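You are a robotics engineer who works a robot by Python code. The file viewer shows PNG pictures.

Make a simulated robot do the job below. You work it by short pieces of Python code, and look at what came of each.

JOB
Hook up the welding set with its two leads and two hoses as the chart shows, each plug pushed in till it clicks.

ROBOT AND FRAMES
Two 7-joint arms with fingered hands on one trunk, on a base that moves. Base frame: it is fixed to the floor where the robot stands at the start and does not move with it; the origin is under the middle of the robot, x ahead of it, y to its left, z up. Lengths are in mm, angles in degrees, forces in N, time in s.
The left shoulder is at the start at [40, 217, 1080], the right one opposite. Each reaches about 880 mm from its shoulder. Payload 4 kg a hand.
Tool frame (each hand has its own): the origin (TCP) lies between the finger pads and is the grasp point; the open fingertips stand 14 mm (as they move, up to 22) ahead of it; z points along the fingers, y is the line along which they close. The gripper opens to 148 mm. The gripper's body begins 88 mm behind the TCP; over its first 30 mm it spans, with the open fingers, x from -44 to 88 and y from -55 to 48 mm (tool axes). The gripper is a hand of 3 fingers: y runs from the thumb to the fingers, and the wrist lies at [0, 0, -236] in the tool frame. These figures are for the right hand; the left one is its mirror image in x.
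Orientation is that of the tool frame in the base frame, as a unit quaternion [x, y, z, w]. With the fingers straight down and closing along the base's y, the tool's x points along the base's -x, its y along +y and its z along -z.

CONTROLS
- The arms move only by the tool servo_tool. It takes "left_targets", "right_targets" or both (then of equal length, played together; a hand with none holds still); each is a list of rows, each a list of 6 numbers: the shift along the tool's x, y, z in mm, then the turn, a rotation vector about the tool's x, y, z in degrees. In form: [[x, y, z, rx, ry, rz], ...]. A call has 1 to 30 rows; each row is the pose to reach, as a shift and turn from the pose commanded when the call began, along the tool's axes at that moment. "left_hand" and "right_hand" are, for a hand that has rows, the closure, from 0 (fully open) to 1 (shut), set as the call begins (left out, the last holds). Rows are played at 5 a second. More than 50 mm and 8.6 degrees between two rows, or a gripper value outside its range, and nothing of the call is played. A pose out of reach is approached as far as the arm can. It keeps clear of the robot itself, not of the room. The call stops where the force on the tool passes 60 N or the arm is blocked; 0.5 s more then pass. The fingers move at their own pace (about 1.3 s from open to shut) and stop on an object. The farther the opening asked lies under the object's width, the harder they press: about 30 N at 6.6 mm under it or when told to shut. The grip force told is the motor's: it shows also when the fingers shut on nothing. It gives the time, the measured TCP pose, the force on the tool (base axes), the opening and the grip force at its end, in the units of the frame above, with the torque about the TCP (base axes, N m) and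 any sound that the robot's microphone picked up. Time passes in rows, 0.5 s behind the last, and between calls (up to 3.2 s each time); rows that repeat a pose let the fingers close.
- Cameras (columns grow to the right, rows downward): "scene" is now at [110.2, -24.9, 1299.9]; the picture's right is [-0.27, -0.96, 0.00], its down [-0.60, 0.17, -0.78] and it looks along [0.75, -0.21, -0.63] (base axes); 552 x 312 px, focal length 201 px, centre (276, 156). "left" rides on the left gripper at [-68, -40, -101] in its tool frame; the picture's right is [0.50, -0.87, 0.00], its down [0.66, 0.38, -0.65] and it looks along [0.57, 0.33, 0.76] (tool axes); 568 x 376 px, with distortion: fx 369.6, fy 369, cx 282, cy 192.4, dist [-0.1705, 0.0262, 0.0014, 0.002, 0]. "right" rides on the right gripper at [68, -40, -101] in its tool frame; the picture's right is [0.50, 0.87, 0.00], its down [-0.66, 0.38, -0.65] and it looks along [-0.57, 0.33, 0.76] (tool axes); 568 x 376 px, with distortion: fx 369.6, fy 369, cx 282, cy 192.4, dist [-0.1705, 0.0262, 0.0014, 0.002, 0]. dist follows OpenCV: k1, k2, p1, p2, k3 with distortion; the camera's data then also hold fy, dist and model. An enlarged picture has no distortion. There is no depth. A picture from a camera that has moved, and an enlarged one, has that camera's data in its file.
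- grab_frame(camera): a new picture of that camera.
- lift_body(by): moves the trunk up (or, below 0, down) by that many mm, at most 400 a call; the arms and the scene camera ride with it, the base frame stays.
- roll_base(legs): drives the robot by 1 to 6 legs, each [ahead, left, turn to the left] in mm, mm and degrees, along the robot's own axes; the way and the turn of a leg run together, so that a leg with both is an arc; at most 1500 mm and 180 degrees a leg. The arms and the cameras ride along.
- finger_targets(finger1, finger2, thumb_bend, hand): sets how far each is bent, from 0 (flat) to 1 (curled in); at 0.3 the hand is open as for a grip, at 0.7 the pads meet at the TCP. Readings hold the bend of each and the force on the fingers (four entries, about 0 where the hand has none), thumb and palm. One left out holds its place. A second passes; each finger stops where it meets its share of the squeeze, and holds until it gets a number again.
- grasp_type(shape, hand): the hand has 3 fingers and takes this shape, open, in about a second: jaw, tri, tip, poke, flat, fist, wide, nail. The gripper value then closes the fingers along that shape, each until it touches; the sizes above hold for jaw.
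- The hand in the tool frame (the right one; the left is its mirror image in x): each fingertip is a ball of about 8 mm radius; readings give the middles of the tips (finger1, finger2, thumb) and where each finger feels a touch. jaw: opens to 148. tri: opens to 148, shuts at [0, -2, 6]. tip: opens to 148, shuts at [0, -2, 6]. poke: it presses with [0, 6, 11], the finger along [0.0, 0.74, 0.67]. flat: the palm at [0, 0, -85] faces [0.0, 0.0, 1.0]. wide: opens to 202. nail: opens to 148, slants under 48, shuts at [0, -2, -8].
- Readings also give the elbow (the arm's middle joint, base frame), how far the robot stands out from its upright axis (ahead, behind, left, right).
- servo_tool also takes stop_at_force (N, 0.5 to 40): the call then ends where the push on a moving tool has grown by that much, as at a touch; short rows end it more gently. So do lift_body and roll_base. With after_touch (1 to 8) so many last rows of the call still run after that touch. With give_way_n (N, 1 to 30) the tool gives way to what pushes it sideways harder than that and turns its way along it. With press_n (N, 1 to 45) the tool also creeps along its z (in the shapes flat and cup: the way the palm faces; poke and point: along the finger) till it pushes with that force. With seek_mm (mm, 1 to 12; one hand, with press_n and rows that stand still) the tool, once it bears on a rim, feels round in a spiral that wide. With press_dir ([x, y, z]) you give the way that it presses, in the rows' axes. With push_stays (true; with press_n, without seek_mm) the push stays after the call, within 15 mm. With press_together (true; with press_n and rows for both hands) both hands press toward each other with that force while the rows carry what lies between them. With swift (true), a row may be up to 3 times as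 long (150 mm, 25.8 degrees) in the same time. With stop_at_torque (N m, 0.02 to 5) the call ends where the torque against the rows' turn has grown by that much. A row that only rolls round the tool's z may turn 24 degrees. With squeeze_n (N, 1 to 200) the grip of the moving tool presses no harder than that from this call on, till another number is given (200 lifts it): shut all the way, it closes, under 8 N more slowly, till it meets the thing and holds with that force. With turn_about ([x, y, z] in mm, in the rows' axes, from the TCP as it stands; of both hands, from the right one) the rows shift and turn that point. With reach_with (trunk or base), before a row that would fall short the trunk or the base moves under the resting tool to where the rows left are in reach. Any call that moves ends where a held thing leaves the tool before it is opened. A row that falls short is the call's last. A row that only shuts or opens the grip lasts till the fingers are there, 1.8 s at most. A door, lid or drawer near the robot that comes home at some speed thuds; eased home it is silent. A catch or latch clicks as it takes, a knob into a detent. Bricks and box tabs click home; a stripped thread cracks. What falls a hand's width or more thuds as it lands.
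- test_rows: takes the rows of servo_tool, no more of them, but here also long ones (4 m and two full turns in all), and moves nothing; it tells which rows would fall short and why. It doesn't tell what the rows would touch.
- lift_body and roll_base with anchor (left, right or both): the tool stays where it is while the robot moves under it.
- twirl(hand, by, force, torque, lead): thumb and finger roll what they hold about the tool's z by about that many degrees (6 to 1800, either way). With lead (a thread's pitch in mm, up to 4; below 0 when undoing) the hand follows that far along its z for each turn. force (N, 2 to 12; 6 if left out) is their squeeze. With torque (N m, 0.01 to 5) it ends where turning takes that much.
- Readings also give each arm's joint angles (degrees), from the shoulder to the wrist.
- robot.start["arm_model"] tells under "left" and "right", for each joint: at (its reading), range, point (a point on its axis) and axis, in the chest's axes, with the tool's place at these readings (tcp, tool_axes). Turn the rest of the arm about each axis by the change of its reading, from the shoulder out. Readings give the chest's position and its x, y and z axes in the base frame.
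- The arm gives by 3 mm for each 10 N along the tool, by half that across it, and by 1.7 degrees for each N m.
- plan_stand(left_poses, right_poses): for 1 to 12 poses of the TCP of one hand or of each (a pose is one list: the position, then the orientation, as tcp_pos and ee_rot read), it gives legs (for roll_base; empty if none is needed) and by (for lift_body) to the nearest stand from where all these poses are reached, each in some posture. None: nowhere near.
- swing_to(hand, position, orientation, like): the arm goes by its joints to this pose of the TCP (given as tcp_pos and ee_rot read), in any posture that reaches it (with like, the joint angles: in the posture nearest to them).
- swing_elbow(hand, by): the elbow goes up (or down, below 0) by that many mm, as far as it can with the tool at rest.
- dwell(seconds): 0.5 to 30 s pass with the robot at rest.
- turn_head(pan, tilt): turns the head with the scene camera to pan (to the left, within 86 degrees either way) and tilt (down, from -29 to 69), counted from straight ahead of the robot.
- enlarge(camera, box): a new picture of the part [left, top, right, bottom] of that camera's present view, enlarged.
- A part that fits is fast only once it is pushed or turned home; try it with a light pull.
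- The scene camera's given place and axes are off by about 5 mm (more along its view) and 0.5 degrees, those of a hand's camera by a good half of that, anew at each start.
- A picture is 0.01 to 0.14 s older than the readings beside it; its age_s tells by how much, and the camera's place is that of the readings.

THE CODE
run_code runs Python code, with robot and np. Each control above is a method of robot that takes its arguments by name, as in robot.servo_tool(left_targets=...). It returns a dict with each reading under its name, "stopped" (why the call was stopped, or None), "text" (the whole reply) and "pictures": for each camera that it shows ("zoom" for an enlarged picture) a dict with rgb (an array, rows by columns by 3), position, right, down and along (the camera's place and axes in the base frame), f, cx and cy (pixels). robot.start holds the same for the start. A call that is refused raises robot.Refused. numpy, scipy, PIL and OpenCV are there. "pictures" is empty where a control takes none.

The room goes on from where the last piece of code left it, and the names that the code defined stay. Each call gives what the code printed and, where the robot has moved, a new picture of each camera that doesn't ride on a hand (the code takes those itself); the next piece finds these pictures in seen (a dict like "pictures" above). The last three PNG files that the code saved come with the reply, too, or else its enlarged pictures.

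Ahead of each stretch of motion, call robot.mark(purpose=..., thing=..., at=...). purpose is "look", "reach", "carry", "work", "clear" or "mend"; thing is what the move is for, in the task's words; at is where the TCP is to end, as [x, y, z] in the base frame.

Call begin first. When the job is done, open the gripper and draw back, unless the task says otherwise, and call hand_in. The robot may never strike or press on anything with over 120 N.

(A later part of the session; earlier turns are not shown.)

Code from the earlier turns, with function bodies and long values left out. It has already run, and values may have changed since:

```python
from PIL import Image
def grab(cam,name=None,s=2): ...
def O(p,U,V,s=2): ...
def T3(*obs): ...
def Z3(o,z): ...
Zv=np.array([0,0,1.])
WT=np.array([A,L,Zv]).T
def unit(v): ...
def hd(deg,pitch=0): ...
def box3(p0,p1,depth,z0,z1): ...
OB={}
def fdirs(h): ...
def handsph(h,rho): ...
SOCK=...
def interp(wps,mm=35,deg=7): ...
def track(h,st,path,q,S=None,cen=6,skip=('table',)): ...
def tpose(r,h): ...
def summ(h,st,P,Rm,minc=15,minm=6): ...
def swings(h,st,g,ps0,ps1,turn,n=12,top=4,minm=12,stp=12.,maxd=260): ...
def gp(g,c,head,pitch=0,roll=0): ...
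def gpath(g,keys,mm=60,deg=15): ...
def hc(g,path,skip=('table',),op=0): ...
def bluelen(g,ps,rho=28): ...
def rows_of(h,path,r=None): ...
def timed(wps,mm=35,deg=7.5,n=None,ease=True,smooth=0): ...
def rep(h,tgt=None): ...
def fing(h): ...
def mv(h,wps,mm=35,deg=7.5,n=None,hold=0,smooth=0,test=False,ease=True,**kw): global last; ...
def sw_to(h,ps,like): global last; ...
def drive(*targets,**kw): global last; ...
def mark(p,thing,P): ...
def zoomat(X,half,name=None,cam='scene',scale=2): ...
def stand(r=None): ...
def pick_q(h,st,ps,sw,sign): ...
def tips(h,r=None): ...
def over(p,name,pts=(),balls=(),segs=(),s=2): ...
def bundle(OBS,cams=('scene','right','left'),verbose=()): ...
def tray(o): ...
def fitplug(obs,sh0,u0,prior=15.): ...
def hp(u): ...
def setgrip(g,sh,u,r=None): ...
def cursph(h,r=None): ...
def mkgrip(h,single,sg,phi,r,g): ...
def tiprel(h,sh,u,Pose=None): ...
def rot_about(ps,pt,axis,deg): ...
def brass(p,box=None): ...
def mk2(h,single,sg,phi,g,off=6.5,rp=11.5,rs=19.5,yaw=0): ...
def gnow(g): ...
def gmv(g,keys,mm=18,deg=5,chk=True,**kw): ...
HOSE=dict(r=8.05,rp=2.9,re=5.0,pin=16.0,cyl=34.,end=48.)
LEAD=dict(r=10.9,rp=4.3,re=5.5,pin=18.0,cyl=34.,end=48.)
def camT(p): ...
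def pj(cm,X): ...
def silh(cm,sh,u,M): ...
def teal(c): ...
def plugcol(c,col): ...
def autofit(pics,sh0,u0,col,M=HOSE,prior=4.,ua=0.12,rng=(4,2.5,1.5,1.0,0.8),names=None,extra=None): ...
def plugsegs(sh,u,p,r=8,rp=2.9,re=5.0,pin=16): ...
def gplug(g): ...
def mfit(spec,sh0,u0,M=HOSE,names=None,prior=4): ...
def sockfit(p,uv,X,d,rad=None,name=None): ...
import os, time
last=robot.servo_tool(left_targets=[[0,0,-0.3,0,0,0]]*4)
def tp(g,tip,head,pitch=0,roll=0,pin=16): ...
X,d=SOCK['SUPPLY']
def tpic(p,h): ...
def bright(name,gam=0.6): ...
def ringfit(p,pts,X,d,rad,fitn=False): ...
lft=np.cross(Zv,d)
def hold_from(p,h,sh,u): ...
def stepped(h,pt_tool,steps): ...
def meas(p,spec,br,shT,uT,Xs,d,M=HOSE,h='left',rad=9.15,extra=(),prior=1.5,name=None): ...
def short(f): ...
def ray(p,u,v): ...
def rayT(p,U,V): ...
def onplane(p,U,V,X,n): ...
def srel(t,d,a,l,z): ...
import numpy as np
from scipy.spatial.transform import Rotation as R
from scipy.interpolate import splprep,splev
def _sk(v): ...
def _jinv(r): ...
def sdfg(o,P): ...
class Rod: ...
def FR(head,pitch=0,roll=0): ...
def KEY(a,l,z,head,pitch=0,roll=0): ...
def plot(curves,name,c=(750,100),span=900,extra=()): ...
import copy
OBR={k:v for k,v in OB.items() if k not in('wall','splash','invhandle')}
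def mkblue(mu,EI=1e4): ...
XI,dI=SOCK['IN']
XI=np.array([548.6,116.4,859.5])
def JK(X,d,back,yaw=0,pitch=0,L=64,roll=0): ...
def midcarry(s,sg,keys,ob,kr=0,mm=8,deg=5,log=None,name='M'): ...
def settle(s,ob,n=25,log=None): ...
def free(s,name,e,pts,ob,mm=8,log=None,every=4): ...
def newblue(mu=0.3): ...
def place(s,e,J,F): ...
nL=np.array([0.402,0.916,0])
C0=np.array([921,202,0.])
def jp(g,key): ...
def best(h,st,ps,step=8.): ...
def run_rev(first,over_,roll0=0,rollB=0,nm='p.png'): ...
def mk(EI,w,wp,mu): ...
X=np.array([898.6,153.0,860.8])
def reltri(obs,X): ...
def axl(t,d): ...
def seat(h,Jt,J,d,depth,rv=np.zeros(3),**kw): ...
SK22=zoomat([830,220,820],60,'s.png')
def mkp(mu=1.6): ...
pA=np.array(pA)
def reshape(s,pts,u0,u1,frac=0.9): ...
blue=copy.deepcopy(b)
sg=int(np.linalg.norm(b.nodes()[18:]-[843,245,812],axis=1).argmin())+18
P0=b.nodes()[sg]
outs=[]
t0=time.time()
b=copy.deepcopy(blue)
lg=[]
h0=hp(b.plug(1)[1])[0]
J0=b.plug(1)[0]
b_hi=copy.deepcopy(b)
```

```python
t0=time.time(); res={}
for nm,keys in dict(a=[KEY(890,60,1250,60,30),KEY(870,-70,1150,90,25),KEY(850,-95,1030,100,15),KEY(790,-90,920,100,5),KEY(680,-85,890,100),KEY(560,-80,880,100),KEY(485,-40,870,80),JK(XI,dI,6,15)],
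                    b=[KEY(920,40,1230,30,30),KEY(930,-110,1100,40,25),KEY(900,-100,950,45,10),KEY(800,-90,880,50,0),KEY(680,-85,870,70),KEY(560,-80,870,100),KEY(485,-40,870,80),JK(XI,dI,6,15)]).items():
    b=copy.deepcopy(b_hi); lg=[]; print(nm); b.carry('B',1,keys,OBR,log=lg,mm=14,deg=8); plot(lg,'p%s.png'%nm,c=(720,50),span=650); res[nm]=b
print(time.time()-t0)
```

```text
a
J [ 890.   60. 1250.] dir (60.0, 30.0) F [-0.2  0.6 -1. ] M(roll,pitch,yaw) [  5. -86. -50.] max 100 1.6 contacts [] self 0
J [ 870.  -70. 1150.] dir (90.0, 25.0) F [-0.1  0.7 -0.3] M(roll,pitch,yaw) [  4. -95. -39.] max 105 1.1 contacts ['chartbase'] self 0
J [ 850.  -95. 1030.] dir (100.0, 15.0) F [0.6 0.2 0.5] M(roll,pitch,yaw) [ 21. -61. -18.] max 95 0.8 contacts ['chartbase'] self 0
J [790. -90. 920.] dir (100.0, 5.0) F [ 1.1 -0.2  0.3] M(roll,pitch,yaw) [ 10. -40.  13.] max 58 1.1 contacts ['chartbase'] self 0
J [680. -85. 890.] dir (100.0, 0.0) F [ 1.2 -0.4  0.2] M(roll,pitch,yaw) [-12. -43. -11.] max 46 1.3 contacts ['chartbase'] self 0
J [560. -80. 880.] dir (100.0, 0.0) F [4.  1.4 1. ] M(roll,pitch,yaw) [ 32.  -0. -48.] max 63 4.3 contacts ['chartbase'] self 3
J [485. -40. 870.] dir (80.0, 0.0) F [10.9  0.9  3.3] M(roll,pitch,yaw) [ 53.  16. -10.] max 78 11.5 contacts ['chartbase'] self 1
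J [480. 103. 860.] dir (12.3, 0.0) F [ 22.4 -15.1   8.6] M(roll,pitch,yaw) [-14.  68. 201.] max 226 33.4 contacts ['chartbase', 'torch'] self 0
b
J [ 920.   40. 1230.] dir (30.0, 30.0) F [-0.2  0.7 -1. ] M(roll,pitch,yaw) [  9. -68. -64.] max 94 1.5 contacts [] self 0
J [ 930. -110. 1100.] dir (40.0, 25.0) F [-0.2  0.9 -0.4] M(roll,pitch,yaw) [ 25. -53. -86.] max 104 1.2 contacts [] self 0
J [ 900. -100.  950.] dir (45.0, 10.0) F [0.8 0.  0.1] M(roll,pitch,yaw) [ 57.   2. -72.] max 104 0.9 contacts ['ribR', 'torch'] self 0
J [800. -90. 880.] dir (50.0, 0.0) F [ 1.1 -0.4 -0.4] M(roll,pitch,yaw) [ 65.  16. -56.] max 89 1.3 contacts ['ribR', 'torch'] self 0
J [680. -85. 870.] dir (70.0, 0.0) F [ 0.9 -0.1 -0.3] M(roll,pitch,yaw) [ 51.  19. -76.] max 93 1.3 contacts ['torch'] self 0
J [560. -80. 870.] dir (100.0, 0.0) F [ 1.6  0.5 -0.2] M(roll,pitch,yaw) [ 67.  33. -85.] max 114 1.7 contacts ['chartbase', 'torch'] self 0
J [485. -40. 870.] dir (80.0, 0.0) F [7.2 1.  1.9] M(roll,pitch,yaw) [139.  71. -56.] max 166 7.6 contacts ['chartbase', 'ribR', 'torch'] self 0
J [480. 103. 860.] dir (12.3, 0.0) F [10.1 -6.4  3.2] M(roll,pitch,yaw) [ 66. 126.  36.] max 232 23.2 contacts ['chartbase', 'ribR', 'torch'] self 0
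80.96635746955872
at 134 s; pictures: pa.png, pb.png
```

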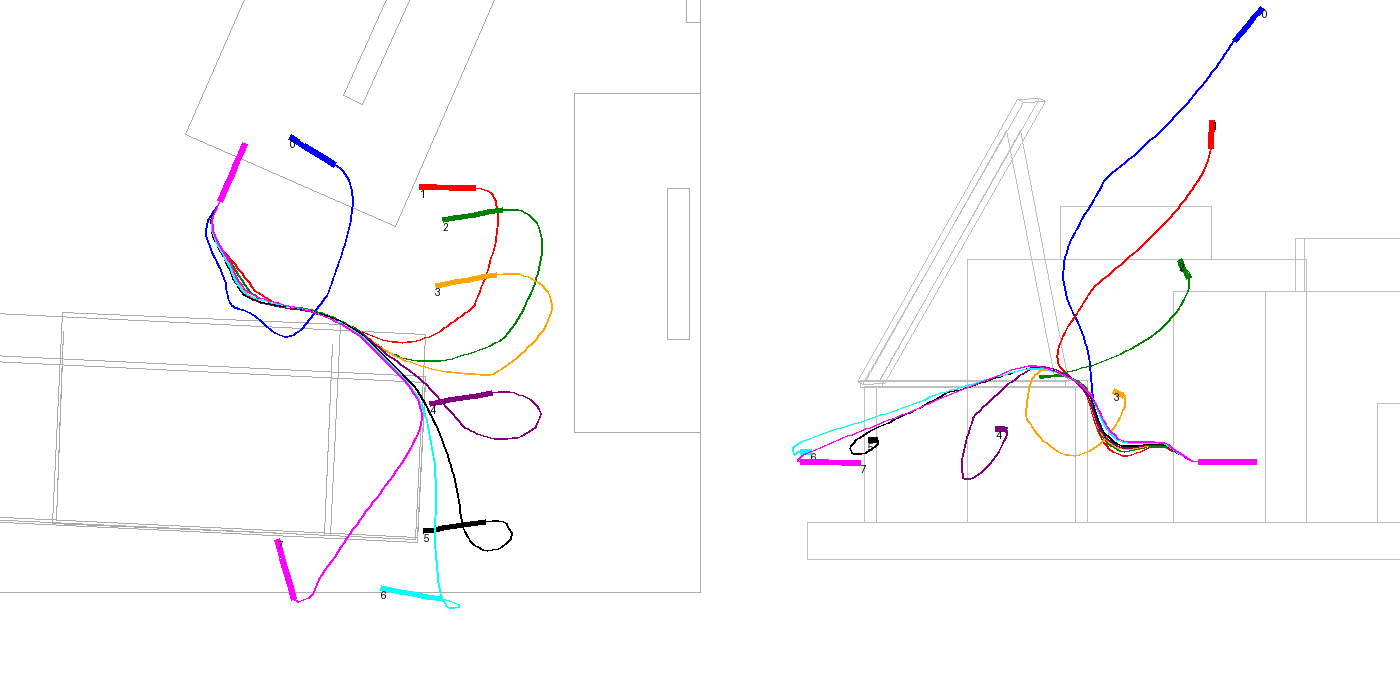

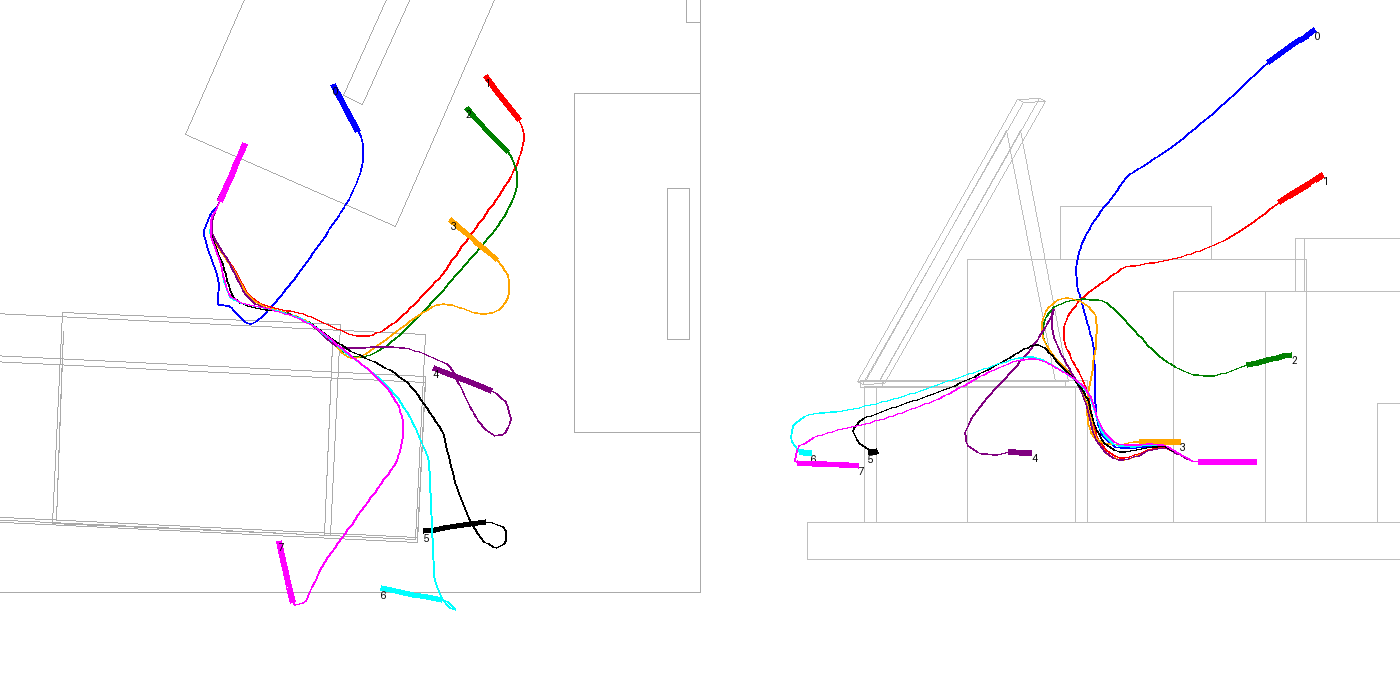

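```python
t0=time.time(); b=copy.deepcopy(blue); lg=[b.pts()]
def show(b): print('   A load',b.out['A'][0].round(1),'axial pull %.1f'%(-b.out['A'][0]@d),b.out['A'][1].round(0))
for k in [KEY(790,50,850,275),KEY(780,0,905,270),KEY(770,-80,890,255),KEY(690,-85,850,215),KEY(600,-80,850,190),KEY(500,-55,850,180)]:
    b.carry('B',1,[k],OBR,log=lg,mm=8,deg=6); show(b)
plot(lg,'p.png',c=(720,100),span=600); print(time.time()-t0)
```

```text
J [790.  50. 850.] dir (275.0, 0.0) F [ 0.1  0.3 -0.4] M(roll,pitch,yaw) [-13. -24. -19.] max 33 0.5 contacts ['table'] self 0
   A load [-0.1 -0.3 -0.1] axial pull 0.0 [-6. -5. 19.]
J [780.   0. 905.] dir (270.0, 0.0) F [ 0.1  1.4 -1.2] M(roll,pitch,yaw) [-20. -74.  -8.] max 77 1.9 contacts ['table', 'torch'] self 2
   A load [-0.1 -1.1  0.7] axial pull -0.3 [-24.  43.  64.]
J [770. -80. 890.] dir (255.0, 0.0) F [ 0.2  2.  -1. ] M(roll,pitch,yaw) [-11. -55.  26.] max 72 2.4 contacts ['table'] self 0
   A load [-0.1 -1.4  0.9] axial pull -0.4 [-40.  48.  74.]
J [690. -85. 850.] dir (215.0, 0.0) F [ 0.9  2.8 -0.6] M(roll,pitch,yaw) [ -5. -30.  92.] max 98 3.0 contacts ['table', 'torch'] self 0
   A load [-0.2 -1.3  0.9] axial pull -0.4 [-42.  49.  69.]
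J [600. -80. 850.] dir (190.0, 0.0) F [ 1.6  2.3 -0.4] M(roll,pitch,yaw) [ -4. -20. 101.] max 105 3.2 contacts ['table', 'torch'] self 0
   A load [-0.2 -1.   0.9] axial pull -0.2 [-62.  62.  44.]
J [500. -55. 850.] dir (180.0, 0.0) F [11.   5.7 -1.6] M(roll,pitch,yaw) [-13. -30.  97.] max 107 16.3 contacts ['torch'] self 0
   A load [-0.2 -1.   0.7] axial pull -0.2 [-64.  49.  30.]
37.47679376602173
at 134 s; pictures: p.png
```

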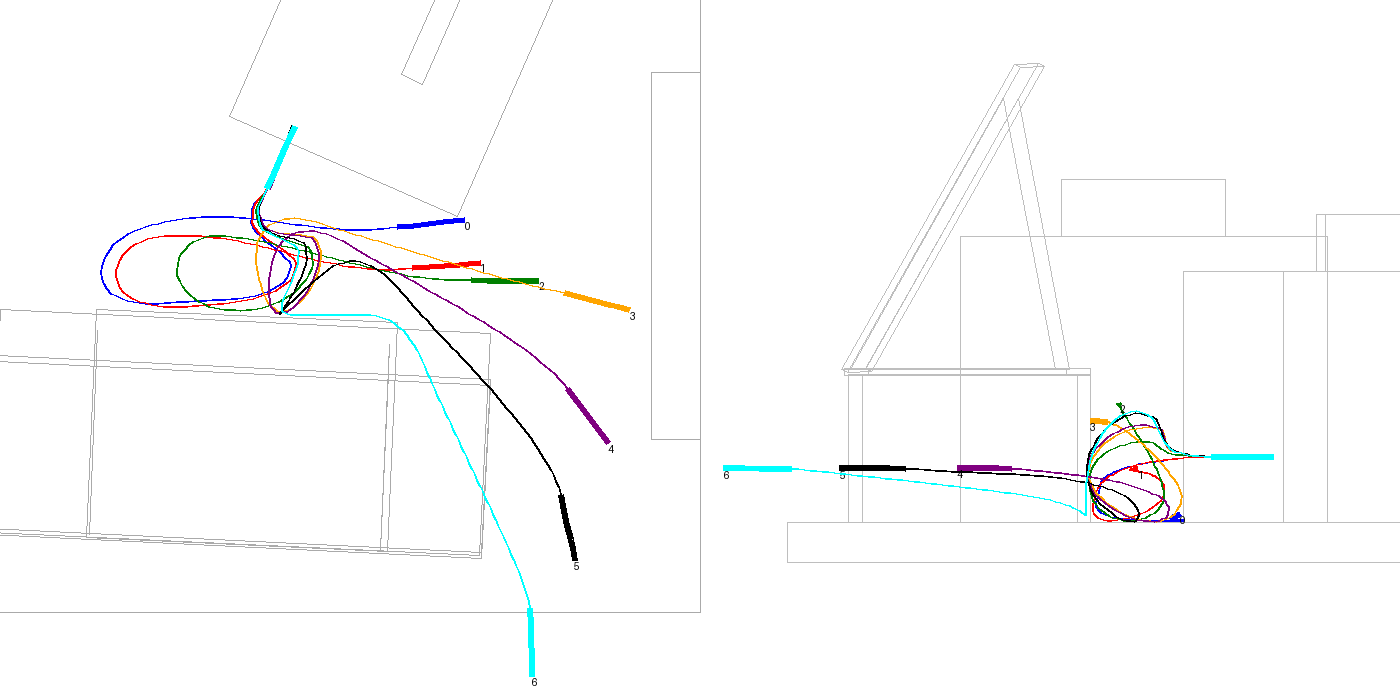

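```python
SW1=zoomat([1020,-300,900],40,'s.png'); bright('s.png',.8)
RW1=zoomat([1020,-300,900],90,'r.png',cam='right'); bright('r.png',.8)
SY1=zoomat([1110,480,812],35,'z.png')
```

```text
at 134 s; pictures: s.png, r.png, z.png
```

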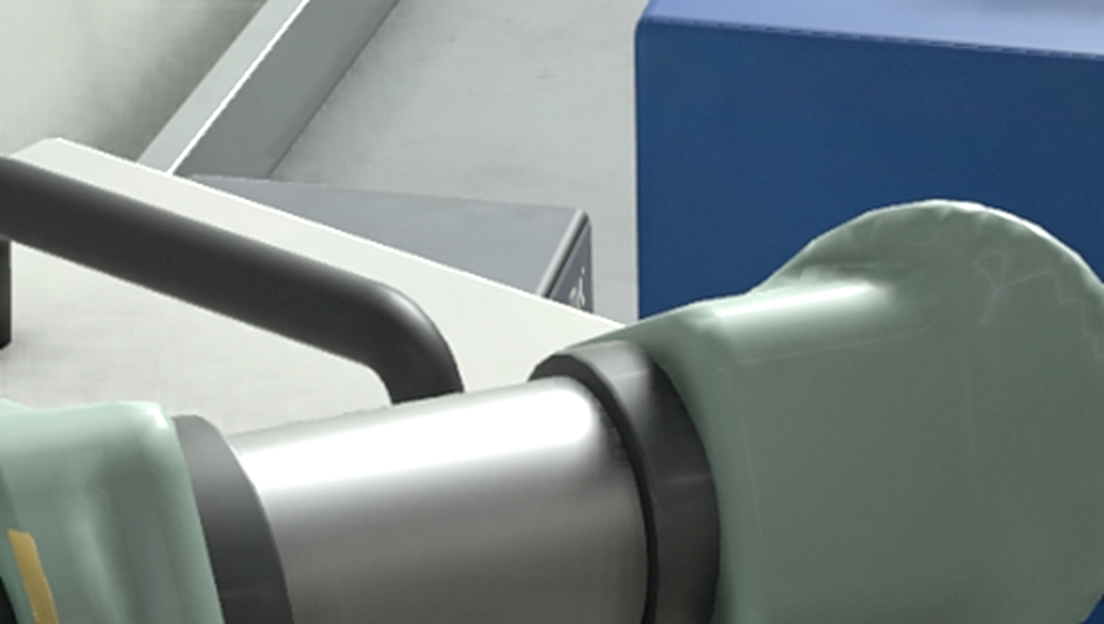

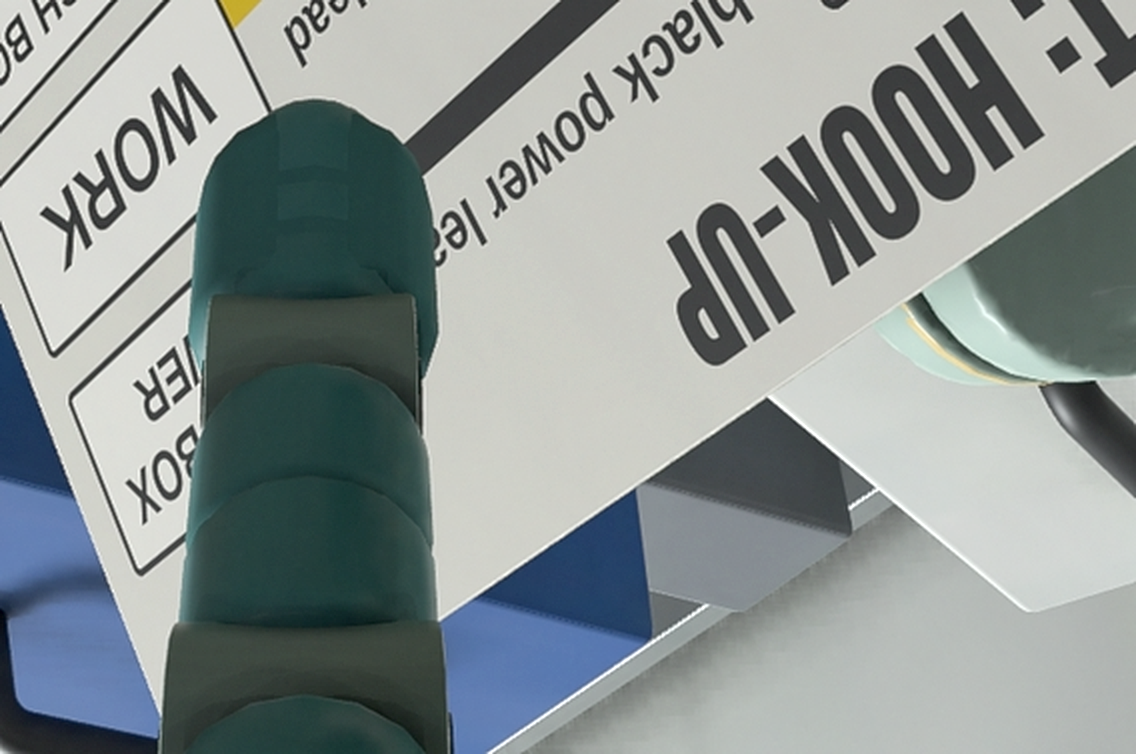

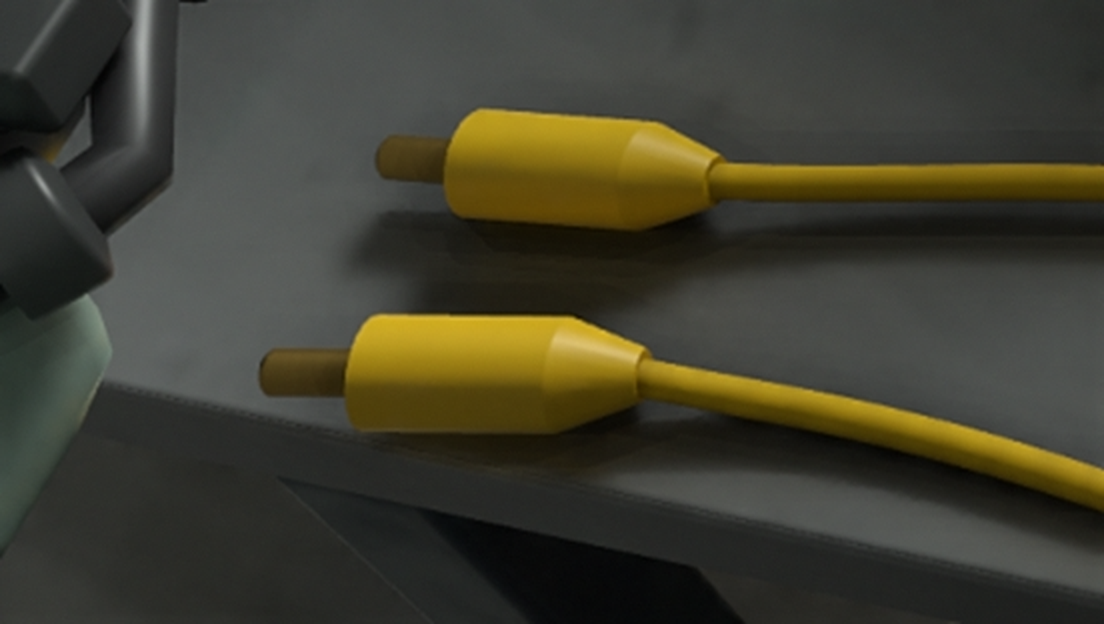

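```python
print('inv rear left top',T3(O(SW1,641,20),O(RW1,650,640)))
Pw,e=T3(O(SW1,190,177),O(RW1,745,610)); print('work rear right top',Pw,e)
for z in (Pw[2],900,920,940):
    print(round(z),'front right top',Z3(O(SW1,585,210),z).round(0),'front edge',Z3(O(SW1,543,293),z).round(0),'rear right',Z3(O(SW1,190,177),z).round(0),Z3(O(RW1,745,610),z).round(0),'rear left',Z3(O(RW1,850,535),z).round(0),'left edge',Z3(O(RW1,640,480),z).round(0))
pics=robot.start['pictures']; Image.fromarray(pics['scene']['rgb']).resize((1104,624),Image.BICUBIC).save('s.png')
```

```text
inv rear left top (array([ 955.7, -160.9, 1048.6]), [1.4, 1.4])
work rear right top [1177.1 -360.7  910.7] [1.8, 1.8]
911 front right top [1023. -360.  911.] front edge [1022. -290.  911.] rear right [1175. -356.  911.] [1180. -364.  911.] rear left [1177. -272.  911.] left edge [1052. -276.  911.]
900 front right top [1030. -385.  900.] front edge [1028. -314.  900.] rear right [1185. -382.  900.] [1196. -382.  900.] rear left [1192. -289.  900.] left edge [1065. -292.  900.]
920 front right top [1018. -337.  920.] front edge [1016. -269.  920.] rear right [1166. -334.  920.] [1166. -348.  920.] rear left [1163. -258.  920.] left edge [1040. -261.  920.]
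940 front right top [1006. -290.  940.] front edge [1004. -225.  940.] rear right [1148. -287.  940.] [1137. -313.  940.] rear left [1133. -227.  940.] left edge [1016. -230.  940.]
at 134 s; pictures: s.png
```

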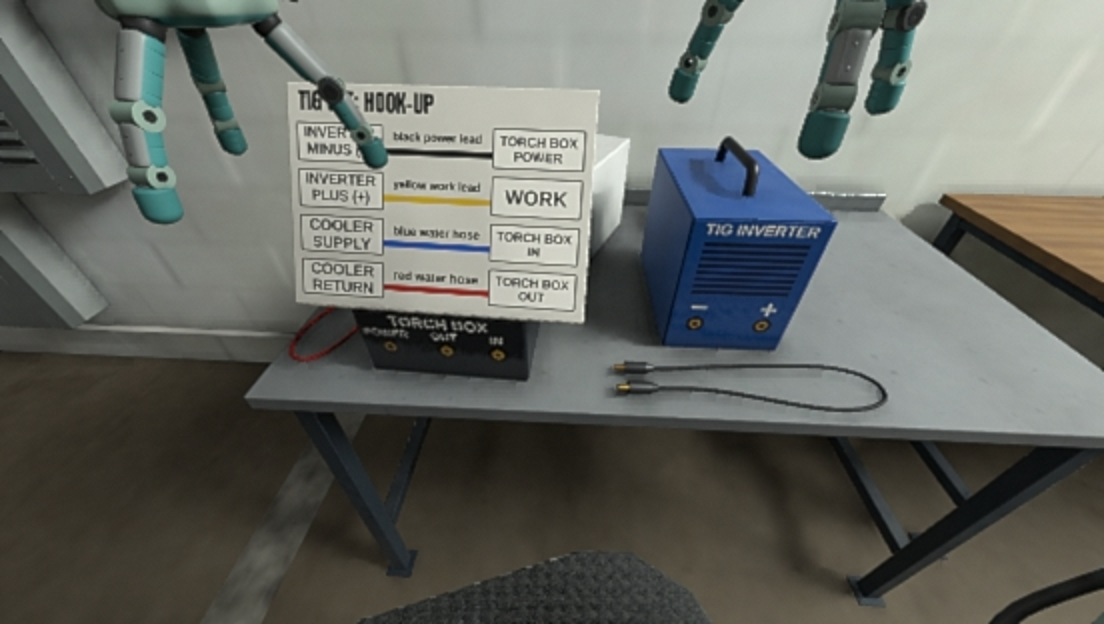

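```python
OB['work']=box3((1023,-361),(1023,-272),154,804,911); OB['inverter']=box3((643,-353),(643,-158),313,804,1049)
YZ=813
def plugz(p,tip,end,z,pin=18):
    t=Z3(O(p,*tip),z); e=Z3(O(p,*end),z); u=unit(t-e); print('tip',t.round(1),'junction',e.round(1),'len %.1f'%np.linalg.norm(t-e),hp(u)); return e,u
JY1,uY1=plugz(SY1,(382,157),(716,180),YZ); JY2,uY2=plugz(SY1,(265,372),(645,372),YZ)
gL=mk2('left','thumb_bend',1,2,46,off=4,rp=17,rs=16,yaw=5)
ps=jp(gL,KEY(*JY1,hp(uY1)[0])); q0=np.array(last['left_joint angles']); print(stand())
for st in ((742,794,-90,1151),(650,794,-90,1151),(600,794,-80,1151),(600,794,-70,1200),(742,794,-90,1250)):
    print(st); summ('left',st,*ps)
```

```text
tip [1159.9  457.8  813. ] junction [1094.   449.1  813. ] len 66.5 (7.5, 0.0)
tip [1155.9  503.   813. ] junction [1087.1  488.6  813. ] len 70.3 (11.8, 0.0)
(np.float64(742.9698601953398), np.float64(794.1590468271561), np.float64(-90.1939390027835), np.float64(1153.1))
(742, 794, -90, 1151)
    j6- sw [-138, -132, 144, 150] 150 best 144 [-52. 134.   9. 127.  91. -43.  81.] 13 (29.4, 'wall', 6)
    j6+ sw [-138, -132, 144, 150] 150 best 144 [ -52.  134.    9.  127. -111.   43. -121.] 13 (29.4, 'wall', 6)
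(650, 794, -90, 1151)
    j6- sw [-144, -120, -96, -72, 60, 84, 108, 132, 156] 162 best 66 [   9.   63.   -5.  118.  118. -138.   82.] 26 (58.1, 'wall', 6)
    j6+ sw [-144, -126, -108, -90, -72, -54, 120, 138, 156] 162 best 138 [ -44.  121.    2.  118. -103.   49. -149.] 22 (67.3, 'wall', 6)
(600, 794, -80, 1151)
    j6- sw [-144, -120, -96, -72, -48, 72, 96, 132, 156] 156 best 78 [  45.   65.  -48.  104.  111. -117.   63.] 40 (85.5, 'wall', 6)
    j6+ sw [-144, -132, -120, -108, -96, -84, -72, -60, -48, 78] 78 best -126 [104.  -7. 127. 104.  68.  59.  66.] 16 (90.8, 'board', 6)
(600, 794, -70, 1200)
    j6- sw [-132, -48, -36, 48, 60, 72, 84, 96, 108, 120] 126 best 78 [  56.   51.  -64.   92.  103. -109.   55.] 52 (106.2, 'wall', 6)
    j6+ sw [-132, -126, -48, -42, -36, 72, 78] 78 best -36 [ 43. -12.  41.  92.  75. 153.  50.] 11 (95.9, 'table', 6)
(742, 794, -90, 1250)
    j6- sw [-132, -126, 48, 54, 60] 60 best 54 [   8.   44.  -14.  119.  100. -141.   87.] 23 (40.7, 'wall', 6)
    j6+ sw [-132, -126] -126 best -126 [ 92. -15. 136. 119. 100.  56.  55.] 8 (117.6, 'board', 6)
at 134 s; pictures: none, as the robot has not moved
```

```python
P,Rm=tpose(last,'left')
up=jp(gL,KEY(930,300,940,345))
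mark('clear','blue hose plug in COOLER SUPPLY',up[0])
last=robot.servo_tool(left_targets=rows_of('left',[(P-d*1,Rm),(P-d*3,Rm)]),left_hand=0.85); rep('left'); fing('left')
P,Rm=tpose(last,'left'); ws=[(P-d*6+Zv*25,Rm),(P-d*8+lft*40+Zv*60,Rm),up]
tr=track('left',stand(),interp([(P,Rm)]+ws,15,5),np.array(last['left_joint angles']),handsph('left',{k:19 for k in fdirs('left')})); print({k:v for k,v in tr.items() if k!='q'})
mv('left',ws,mm=28,deg=6,smooth=3)
SK23=zoomat([830,180,820],60,'s.png'); bright('s.png',.7)
```

```text
left stop None t 135.5 P [842.4 175.6 864.4] F [ 1.3 -0.8  0.5] T [ 0.01 -0.01 -0.08] q [  86.   13.  -92.   61.  116. -107.   67.] sw 90 elbow [1011.  399. 1124.] 
  >> left_touch: [-, [20.9, 4.9, 7.0], -]
  >> left joints allow a turn about the tool's z of: [240.0, -130.0]
left tips [[-15.1, 9.3, 6.1], [18.0, 11.0, 7.6], [0.6, -19.3, 5.4]] bend [0.64, 0.63, 0.64] ff [0.0, 2.4, 0.1, 0.1, 0.0, 0.0] w 22.3 gf 0.0
{'err': 0.0, 'arm': (69.5, 'cooler', 11, 0), 'hand': (2.6, 'cooler', 11, 8), 'marg': 35}
left stop None t 138.4 P [931.6 295.7 948.7] F [-0.4  0.1 -0.6] T [ 0.01 -0.01 -0.02] q [  97.   38.  -93.  103.  130. -111.   81.] sw 93 elbow [1162.  456. 1189.] err [ 1.3 -0.1  0.7] 0.18
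  >> left joints allow a turn about the tool's z of: [280.0, -120.0]
at 138 s; pictures: scene, s.png
```

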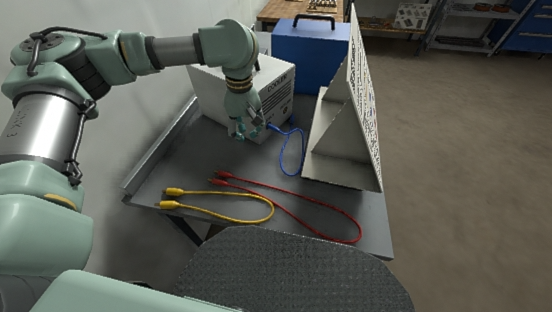

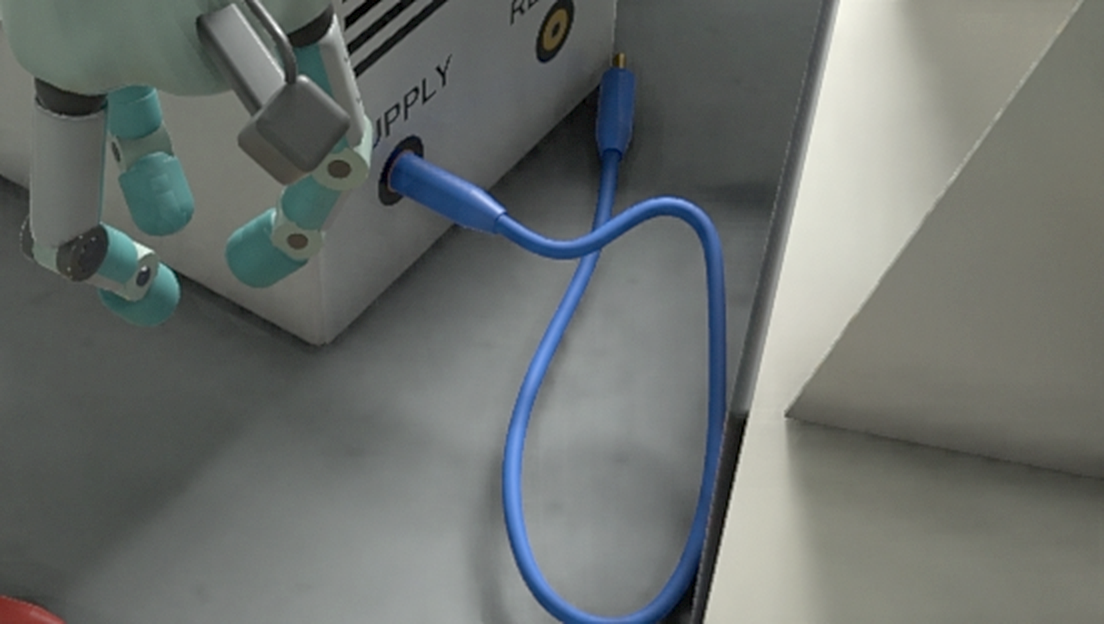

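```python
JB,uB=plugz(SK23,(620,58),(611,153),809.5); print('dist from face',(X-JB)@d)
pB=np.array([Z3(O(SK23,*q),z) for q,z in [((606,200),808),((588,262),807),((545,350),807),((516,440),807),((512,510),808)]]); print(pB.round(0))
JYk=KEY(*JY1,7.5); mark('reach','yellow work lead plug',jp(gL,JYk)[0])
drive((605,794,-76))
SY2=zoomat([1110,470,812],35,'z.png'); rep('left')
```

```text
tip [830.1   4.8 809.5] junction [824.   70.7 809.5] len 66.2 (275.3, 0.0)
dist from face 35.27298138156452
[[822.  99. 808.]
 [823. 137. 807.]
 [832. 190. 807.]
 [834. 239. 807.]
 [829. 273. 808.]]
stand [ 623.7  780.4  -75.9 1153.7] None chest [ 624.7  776.5 1153.7] [0.0153, -0.0223, 0.9996] []
left stop None t 140.7 P [907.2 355.7 950.2] F [0.5 0.9 0.1] T [-0.03 -0.01 -0.01] q [  99.   37.  -94.  106.  130. -111.   85.] sw 94 elbow [1084.  561. 1197.]
at 141 s; pictures: scene, z.png
```

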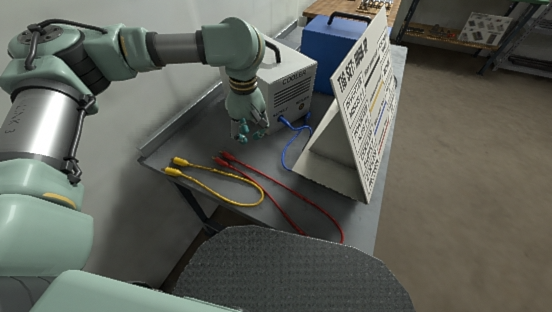

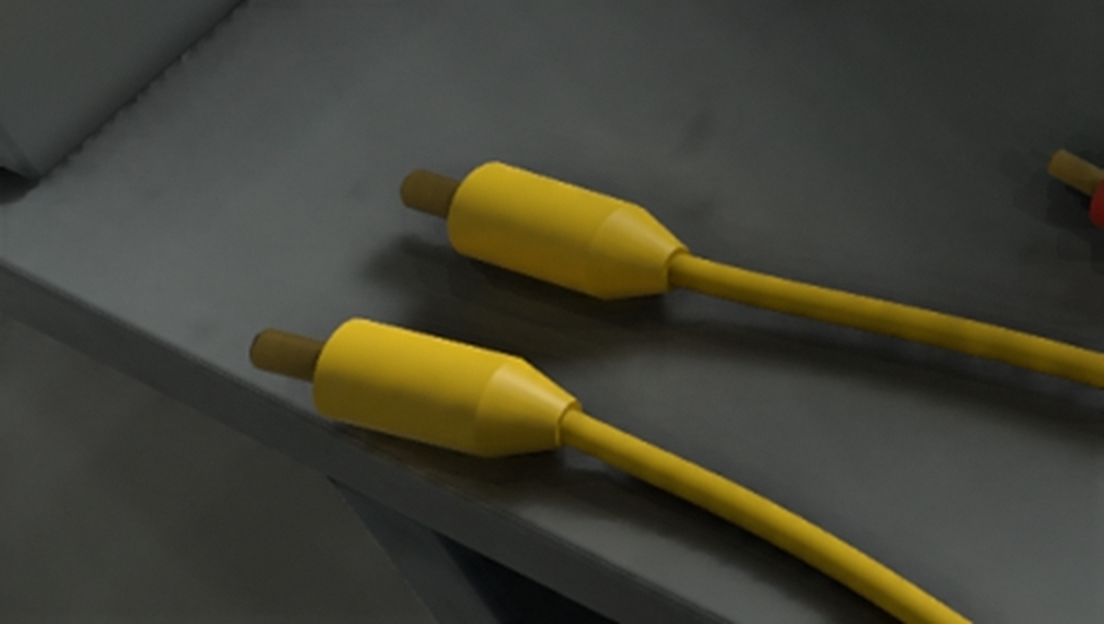

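```python
import inspect
import os
print(os.listdir('.'))
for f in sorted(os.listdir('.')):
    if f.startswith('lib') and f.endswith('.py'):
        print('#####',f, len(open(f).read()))
p=grab('scene','s.png'); p=grab('left','l.png')
print(last['text'])
```

```text
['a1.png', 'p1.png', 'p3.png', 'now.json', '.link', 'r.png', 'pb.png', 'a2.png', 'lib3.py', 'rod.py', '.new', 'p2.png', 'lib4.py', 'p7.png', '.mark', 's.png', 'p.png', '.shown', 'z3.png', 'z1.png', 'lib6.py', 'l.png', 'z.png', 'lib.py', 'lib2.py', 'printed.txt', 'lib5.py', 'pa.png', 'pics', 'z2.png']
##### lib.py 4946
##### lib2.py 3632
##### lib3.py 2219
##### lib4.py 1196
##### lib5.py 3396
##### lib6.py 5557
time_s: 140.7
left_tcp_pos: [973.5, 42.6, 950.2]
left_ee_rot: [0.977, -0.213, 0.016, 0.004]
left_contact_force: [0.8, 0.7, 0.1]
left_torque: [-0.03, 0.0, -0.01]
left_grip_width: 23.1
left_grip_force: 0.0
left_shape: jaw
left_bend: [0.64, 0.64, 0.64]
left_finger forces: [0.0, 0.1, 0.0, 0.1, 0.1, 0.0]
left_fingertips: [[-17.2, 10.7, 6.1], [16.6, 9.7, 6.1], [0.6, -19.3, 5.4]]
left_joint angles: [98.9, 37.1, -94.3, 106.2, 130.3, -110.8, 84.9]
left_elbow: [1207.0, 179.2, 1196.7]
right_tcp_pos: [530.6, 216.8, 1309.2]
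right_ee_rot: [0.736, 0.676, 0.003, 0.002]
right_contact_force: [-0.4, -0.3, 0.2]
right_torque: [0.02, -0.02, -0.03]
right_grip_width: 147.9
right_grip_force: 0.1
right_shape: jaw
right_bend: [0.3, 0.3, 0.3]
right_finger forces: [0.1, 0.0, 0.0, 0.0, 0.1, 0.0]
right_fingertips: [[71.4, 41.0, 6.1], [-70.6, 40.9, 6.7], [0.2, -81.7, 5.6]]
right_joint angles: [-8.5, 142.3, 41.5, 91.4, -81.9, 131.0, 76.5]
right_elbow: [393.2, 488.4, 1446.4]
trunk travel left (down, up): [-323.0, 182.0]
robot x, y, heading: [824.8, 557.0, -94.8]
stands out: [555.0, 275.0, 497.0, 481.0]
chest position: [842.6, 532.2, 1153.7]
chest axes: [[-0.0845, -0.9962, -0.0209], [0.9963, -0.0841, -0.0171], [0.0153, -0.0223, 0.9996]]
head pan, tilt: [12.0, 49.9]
at 141 s; pictures: s.png, l.png
```

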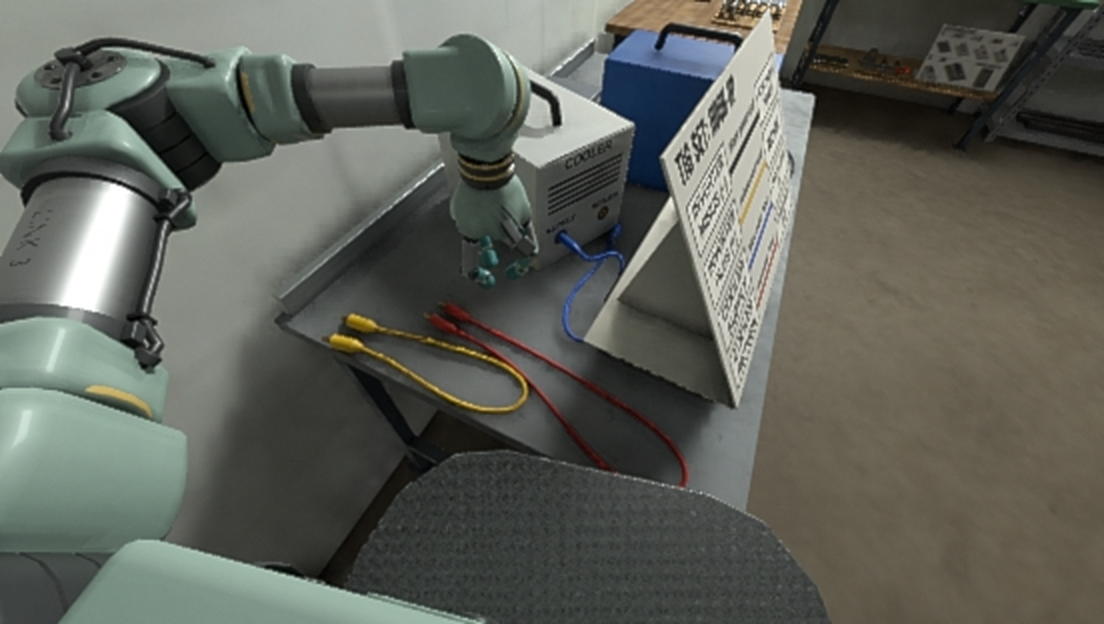

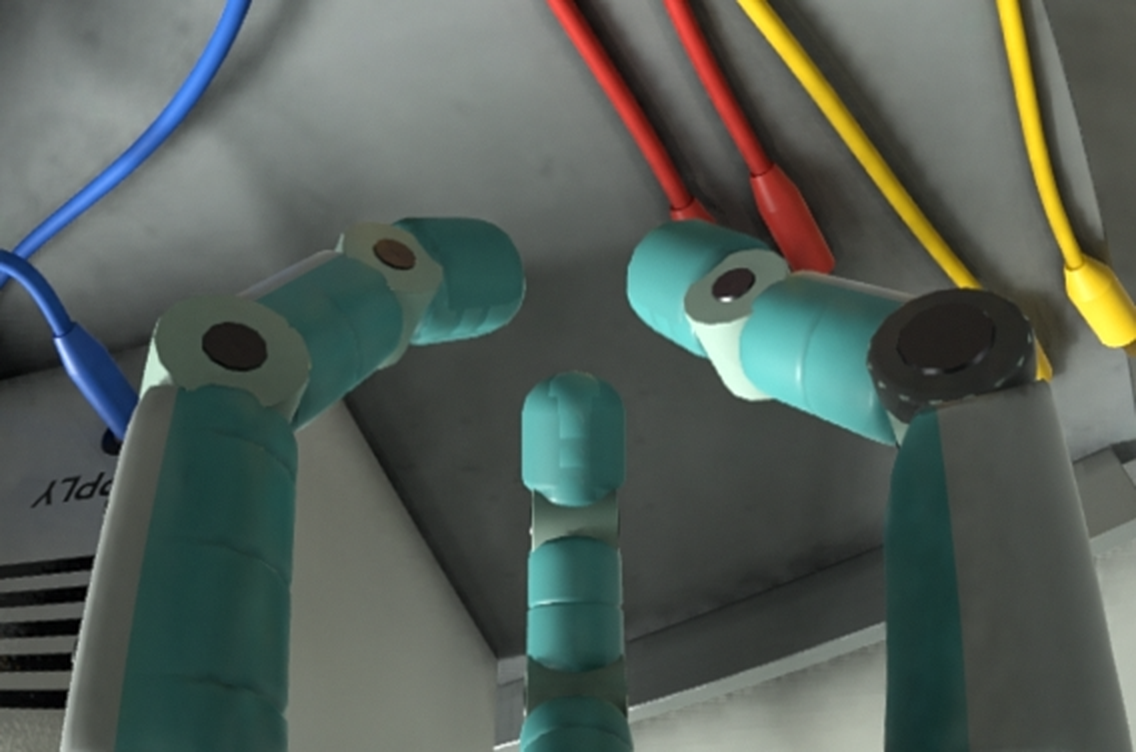

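```python
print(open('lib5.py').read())
np.set_printoptions(suppress=True,precision=1,linewidth=160)
for k,v in OB.items(): print(k,v[0],v[1].round(0),v[3] if len(v)>3 else v[2])
print(SOCK)
print(HOSE,LEAD)
print(os.listdir('pics')[-40:])
```

```text
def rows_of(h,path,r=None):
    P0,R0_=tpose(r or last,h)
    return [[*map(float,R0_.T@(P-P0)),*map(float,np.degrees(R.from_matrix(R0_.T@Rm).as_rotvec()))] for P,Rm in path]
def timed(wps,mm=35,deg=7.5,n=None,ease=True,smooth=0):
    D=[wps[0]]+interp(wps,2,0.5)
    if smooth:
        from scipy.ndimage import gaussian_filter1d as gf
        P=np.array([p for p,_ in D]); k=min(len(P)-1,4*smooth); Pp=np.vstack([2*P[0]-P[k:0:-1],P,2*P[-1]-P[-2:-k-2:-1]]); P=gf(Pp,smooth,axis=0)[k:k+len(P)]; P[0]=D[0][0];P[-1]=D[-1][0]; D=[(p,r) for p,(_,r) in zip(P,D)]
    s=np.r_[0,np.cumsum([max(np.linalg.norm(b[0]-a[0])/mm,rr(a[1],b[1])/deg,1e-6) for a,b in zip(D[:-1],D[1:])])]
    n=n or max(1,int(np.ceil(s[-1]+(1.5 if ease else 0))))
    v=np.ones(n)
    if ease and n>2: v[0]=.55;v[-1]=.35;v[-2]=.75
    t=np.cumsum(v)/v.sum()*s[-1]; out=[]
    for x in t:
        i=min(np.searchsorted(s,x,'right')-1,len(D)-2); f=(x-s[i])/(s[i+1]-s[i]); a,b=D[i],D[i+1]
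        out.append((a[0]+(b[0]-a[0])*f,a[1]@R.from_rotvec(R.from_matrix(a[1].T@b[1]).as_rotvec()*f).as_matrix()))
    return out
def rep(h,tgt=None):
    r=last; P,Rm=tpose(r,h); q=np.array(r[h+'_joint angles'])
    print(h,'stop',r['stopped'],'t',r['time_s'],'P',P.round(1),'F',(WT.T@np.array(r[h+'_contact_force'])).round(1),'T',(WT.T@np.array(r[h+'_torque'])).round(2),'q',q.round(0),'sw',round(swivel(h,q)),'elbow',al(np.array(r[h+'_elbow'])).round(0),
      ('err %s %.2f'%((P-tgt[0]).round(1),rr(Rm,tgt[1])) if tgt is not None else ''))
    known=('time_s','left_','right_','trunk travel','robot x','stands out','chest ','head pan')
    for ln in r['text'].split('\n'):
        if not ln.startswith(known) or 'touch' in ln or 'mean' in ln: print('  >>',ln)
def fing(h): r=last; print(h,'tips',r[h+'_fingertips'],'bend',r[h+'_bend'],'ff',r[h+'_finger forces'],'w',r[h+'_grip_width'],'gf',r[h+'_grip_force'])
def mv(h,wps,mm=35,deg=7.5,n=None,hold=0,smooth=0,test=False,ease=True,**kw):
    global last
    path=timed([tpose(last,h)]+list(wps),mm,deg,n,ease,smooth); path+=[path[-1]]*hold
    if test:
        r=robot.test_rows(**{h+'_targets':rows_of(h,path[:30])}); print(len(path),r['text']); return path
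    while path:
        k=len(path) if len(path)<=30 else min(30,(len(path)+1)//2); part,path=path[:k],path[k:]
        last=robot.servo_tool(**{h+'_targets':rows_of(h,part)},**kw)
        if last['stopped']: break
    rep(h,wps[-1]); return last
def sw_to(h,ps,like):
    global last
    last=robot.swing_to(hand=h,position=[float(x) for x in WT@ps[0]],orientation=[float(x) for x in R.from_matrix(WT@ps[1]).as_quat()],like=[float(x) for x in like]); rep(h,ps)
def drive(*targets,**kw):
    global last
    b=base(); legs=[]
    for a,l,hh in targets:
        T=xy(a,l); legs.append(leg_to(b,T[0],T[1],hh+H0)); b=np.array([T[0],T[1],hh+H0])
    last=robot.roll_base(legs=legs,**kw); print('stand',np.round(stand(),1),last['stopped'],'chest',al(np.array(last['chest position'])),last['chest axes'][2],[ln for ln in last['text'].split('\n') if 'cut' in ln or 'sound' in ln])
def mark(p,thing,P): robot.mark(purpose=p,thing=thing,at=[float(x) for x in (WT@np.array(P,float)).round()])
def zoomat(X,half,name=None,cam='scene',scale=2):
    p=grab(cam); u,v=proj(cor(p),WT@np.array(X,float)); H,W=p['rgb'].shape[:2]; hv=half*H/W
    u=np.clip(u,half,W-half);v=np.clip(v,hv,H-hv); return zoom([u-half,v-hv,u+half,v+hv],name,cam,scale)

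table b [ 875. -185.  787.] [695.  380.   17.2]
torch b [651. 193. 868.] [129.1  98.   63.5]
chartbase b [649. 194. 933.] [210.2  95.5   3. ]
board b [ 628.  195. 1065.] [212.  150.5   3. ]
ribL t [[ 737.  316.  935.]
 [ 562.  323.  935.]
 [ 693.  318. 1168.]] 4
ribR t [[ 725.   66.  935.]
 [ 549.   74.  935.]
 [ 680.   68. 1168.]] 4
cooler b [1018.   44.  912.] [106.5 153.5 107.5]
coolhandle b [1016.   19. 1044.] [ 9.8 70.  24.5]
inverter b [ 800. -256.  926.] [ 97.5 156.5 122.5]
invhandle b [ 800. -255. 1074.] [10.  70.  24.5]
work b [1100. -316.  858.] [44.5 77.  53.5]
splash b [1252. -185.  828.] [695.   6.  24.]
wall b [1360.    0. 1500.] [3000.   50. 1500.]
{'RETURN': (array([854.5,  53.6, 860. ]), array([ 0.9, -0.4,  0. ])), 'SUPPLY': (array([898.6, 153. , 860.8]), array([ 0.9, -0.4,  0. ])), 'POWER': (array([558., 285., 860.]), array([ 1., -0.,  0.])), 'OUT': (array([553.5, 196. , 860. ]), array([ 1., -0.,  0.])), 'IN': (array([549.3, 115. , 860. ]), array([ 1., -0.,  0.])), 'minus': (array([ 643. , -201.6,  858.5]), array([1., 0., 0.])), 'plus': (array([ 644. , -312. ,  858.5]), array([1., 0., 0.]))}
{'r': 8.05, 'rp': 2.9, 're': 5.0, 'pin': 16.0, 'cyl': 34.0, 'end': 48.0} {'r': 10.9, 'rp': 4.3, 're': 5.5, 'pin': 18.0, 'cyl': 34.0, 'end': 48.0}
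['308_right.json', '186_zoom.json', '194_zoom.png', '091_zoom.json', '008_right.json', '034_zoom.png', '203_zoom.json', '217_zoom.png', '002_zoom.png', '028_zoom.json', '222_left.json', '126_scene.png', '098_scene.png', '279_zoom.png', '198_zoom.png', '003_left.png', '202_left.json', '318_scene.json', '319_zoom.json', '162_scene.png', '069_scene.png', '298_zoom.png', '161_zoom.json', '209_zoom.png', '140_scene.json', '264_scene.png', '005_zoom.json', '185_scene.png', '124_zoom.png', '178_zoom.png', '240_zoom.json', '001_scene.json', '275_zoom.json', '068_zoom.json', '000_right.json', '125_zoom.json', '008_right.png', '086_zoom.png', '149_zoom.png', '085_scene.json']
at 141 s; pictures: none, as the robot has not moved
```

```python
import json
fs=sorted(f for f in os.listdir('pics') if f.endswith('.json'))
for f in fs[:62]:
    j=json.load(open('pics/'+f))
    try:
        P=WT.T@np.array(j['position']); al_=WT.T@np.array(j['along'])
        print(f,P.round(0),hp(al_),round(j['f']))
    except Exception as e: print(f,list(j.keys()))
```

```text
000_left.json [ 507.  245. 1289.] (168.9, -49.1) 370
000_right.json [ 380. -196. 1338.] (48.8, -49.1) 370
000_scene.json [ 112.   12. 1300.] (3.2, -38.9) 201
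001_scene.json [ 112.   12. 1300.] (3.2, -38.9) 201
002_zoom.json [ 112.   12. 1300.] (3.2, -38.9) 369
003_left.json [ 507.  245. 1289.] (168.9, -49.1) 370
004_right.json [ 380. -196. 1338.] (48.8, -49.1) 370
005_zoom.json [ 112.   12. 1300.] (3.2, -38.9) 617
006_zoom.json [ 112.   12. 1300.] (3.2, -38.9) 392
007_zoom.json [ 112.   12. 1300.] (3.2, -38.9) 201
008_right.json [ 380. -196. 1338.] (48.8, -49.1) 370
009_zoom.json [ 380. -196. 1338.] (48.8, -49.1) 735
010_zoom.json [ 380. -196. 1338.] (48.8, -49.1) 793
011_zoom.json [ 380. -196. 1338.] (48.8, -49.1) 817
013_zoom.json [  77.   81. 1306.] (54.1, -35.2) 201
014_scene.json [  77.   81. 1306.] (54.1, -35.2) 201
016_zoom.json [  97.  -46. 1306.] (323.8, -35.2) 201
017_scene.json [  97.  -46. 1306.] (323.8, -35.2) 201
021_scene.json [ 150.  664. 1441.] (334.3, -45.0) 201
022_zoom.json [ 150.  664. 1441.] (334.3, -45.0) 448
023_zoom.json [ 150.  664. 1441.] (334.3, -45.0) 482
025_zoom.json [ 841.  844. 1442.] (275.1, -44.4) 330
026_scene.json [ 841.  844. 1442.] (275.1, -44.4) 201
027_zoom.json [ 841.  844. 1442.] (275.1, -44.4) 1140
028_zoom.json [ 841.  844. 1442.] (275.1, -44.4) 784
029_zoom.json [ 841.  844. 1442.] (275.1, -44.4) 555
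030_right.json [ 559.  618. 1487.] (305.2, -48.8) 370
031_left.json [ 957.  386. 1439.] (64.5, -49.1) 370
032_zoom.json [ 559.  618. 1487.] (305.2, -48.8) 2172
033_zoom.json [ 559.  618. 1487.] (305.2, -48.8) 1531
034_zoom.json [ 841.  844. 1442.] (275.1, -44.4) 1255
035_zoom.json [ 559.  618. 1487.] (305.2, -48.8) 1318
036_zoom.json [ 841.  844. 1442.] (275.1, -44.4) 1335
037_zoom.json [ 841.  844. 1442.] (275.1, -44.4) 418
039_zoom.json [ 822.  833. 1507.] (262.6, -4.6) 201
040_scene.json [ 822.  833. 1507.] (262.6, -4.6) 201
042_zoom.json [ 822.  833. 1507.] (262.6, -4.6) 348
043_left.json [ 959.  384. 1438.] (64.4, -49.1) 370
044_scene.json [ 822.  833. 1507.] (262.6, -4.6) 201
048_scene.json [ 758.  691. 1432.] (282.0, -50.4) 201
049_zoom.json [ 758.  691. 1432.] (282.0, -50.4) 793
050_scene.json [ 758.  691. 1432.] (282.0, -50.4) 201
053_left.json [ 983.  232. 1071.] (136.5, -48.4) 370
054_scene.json [ 759.  692. 1432.] (282.0, -50.4) 201
055_zoom.json [ 983.  232. 1071.] (136.5, -48.4) 1125
056_zoom.json [ 983.  232. 1071.] (136.5, -48.4) 711
057_scene.json [ 759.  692. 1432.] (282.0, -50.4) 201
058_zoom.json [ 759.  692. 1432.] (282.0, -50.4) 1364
061_zoom.json [971. 204. 938.] (131.2, -47.8) 572
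062_scene.json [ 759.  692. 1357.] (282.0, -50.4) 201
063_zoom.json [ 759.  692. 1357.] (282.0, -50.4) 1387
064_scene.json [ 759.  692. 1357.] (282.0, -50.4) 201
066_scene.json [ 759.  692. 1356.] (282.0, -50.3) 201
067_zoom.json [ 759.  692. 1356.] (282.0, -50.3) 1387
068_zoom.json [974. 206. 916.] (134.1, -47.6) 572
069_scene.json [ 759.  692. 1356.] (282.0, -50.3) 201
071_scene.json [ 759.  693. 1356.] (282.0, -50.3) 201
072_zoom.json [ 759.  693. 1356.] (282.0, -50.3) 1387
073_zoom.json [973. 206. 916.] (134.0, -47.5) 572
074_scene.json [ 759.  693. 1356.] (282.0, -50.3) 201
076_scene.json [ 759.  693. 1356.] (282.0, -50.3) 201
077_zoom.json [ 759.  693. 1356.] (282.0, -50.3) 1850
at 141 s; pictures: none, as the robot has not moved
```

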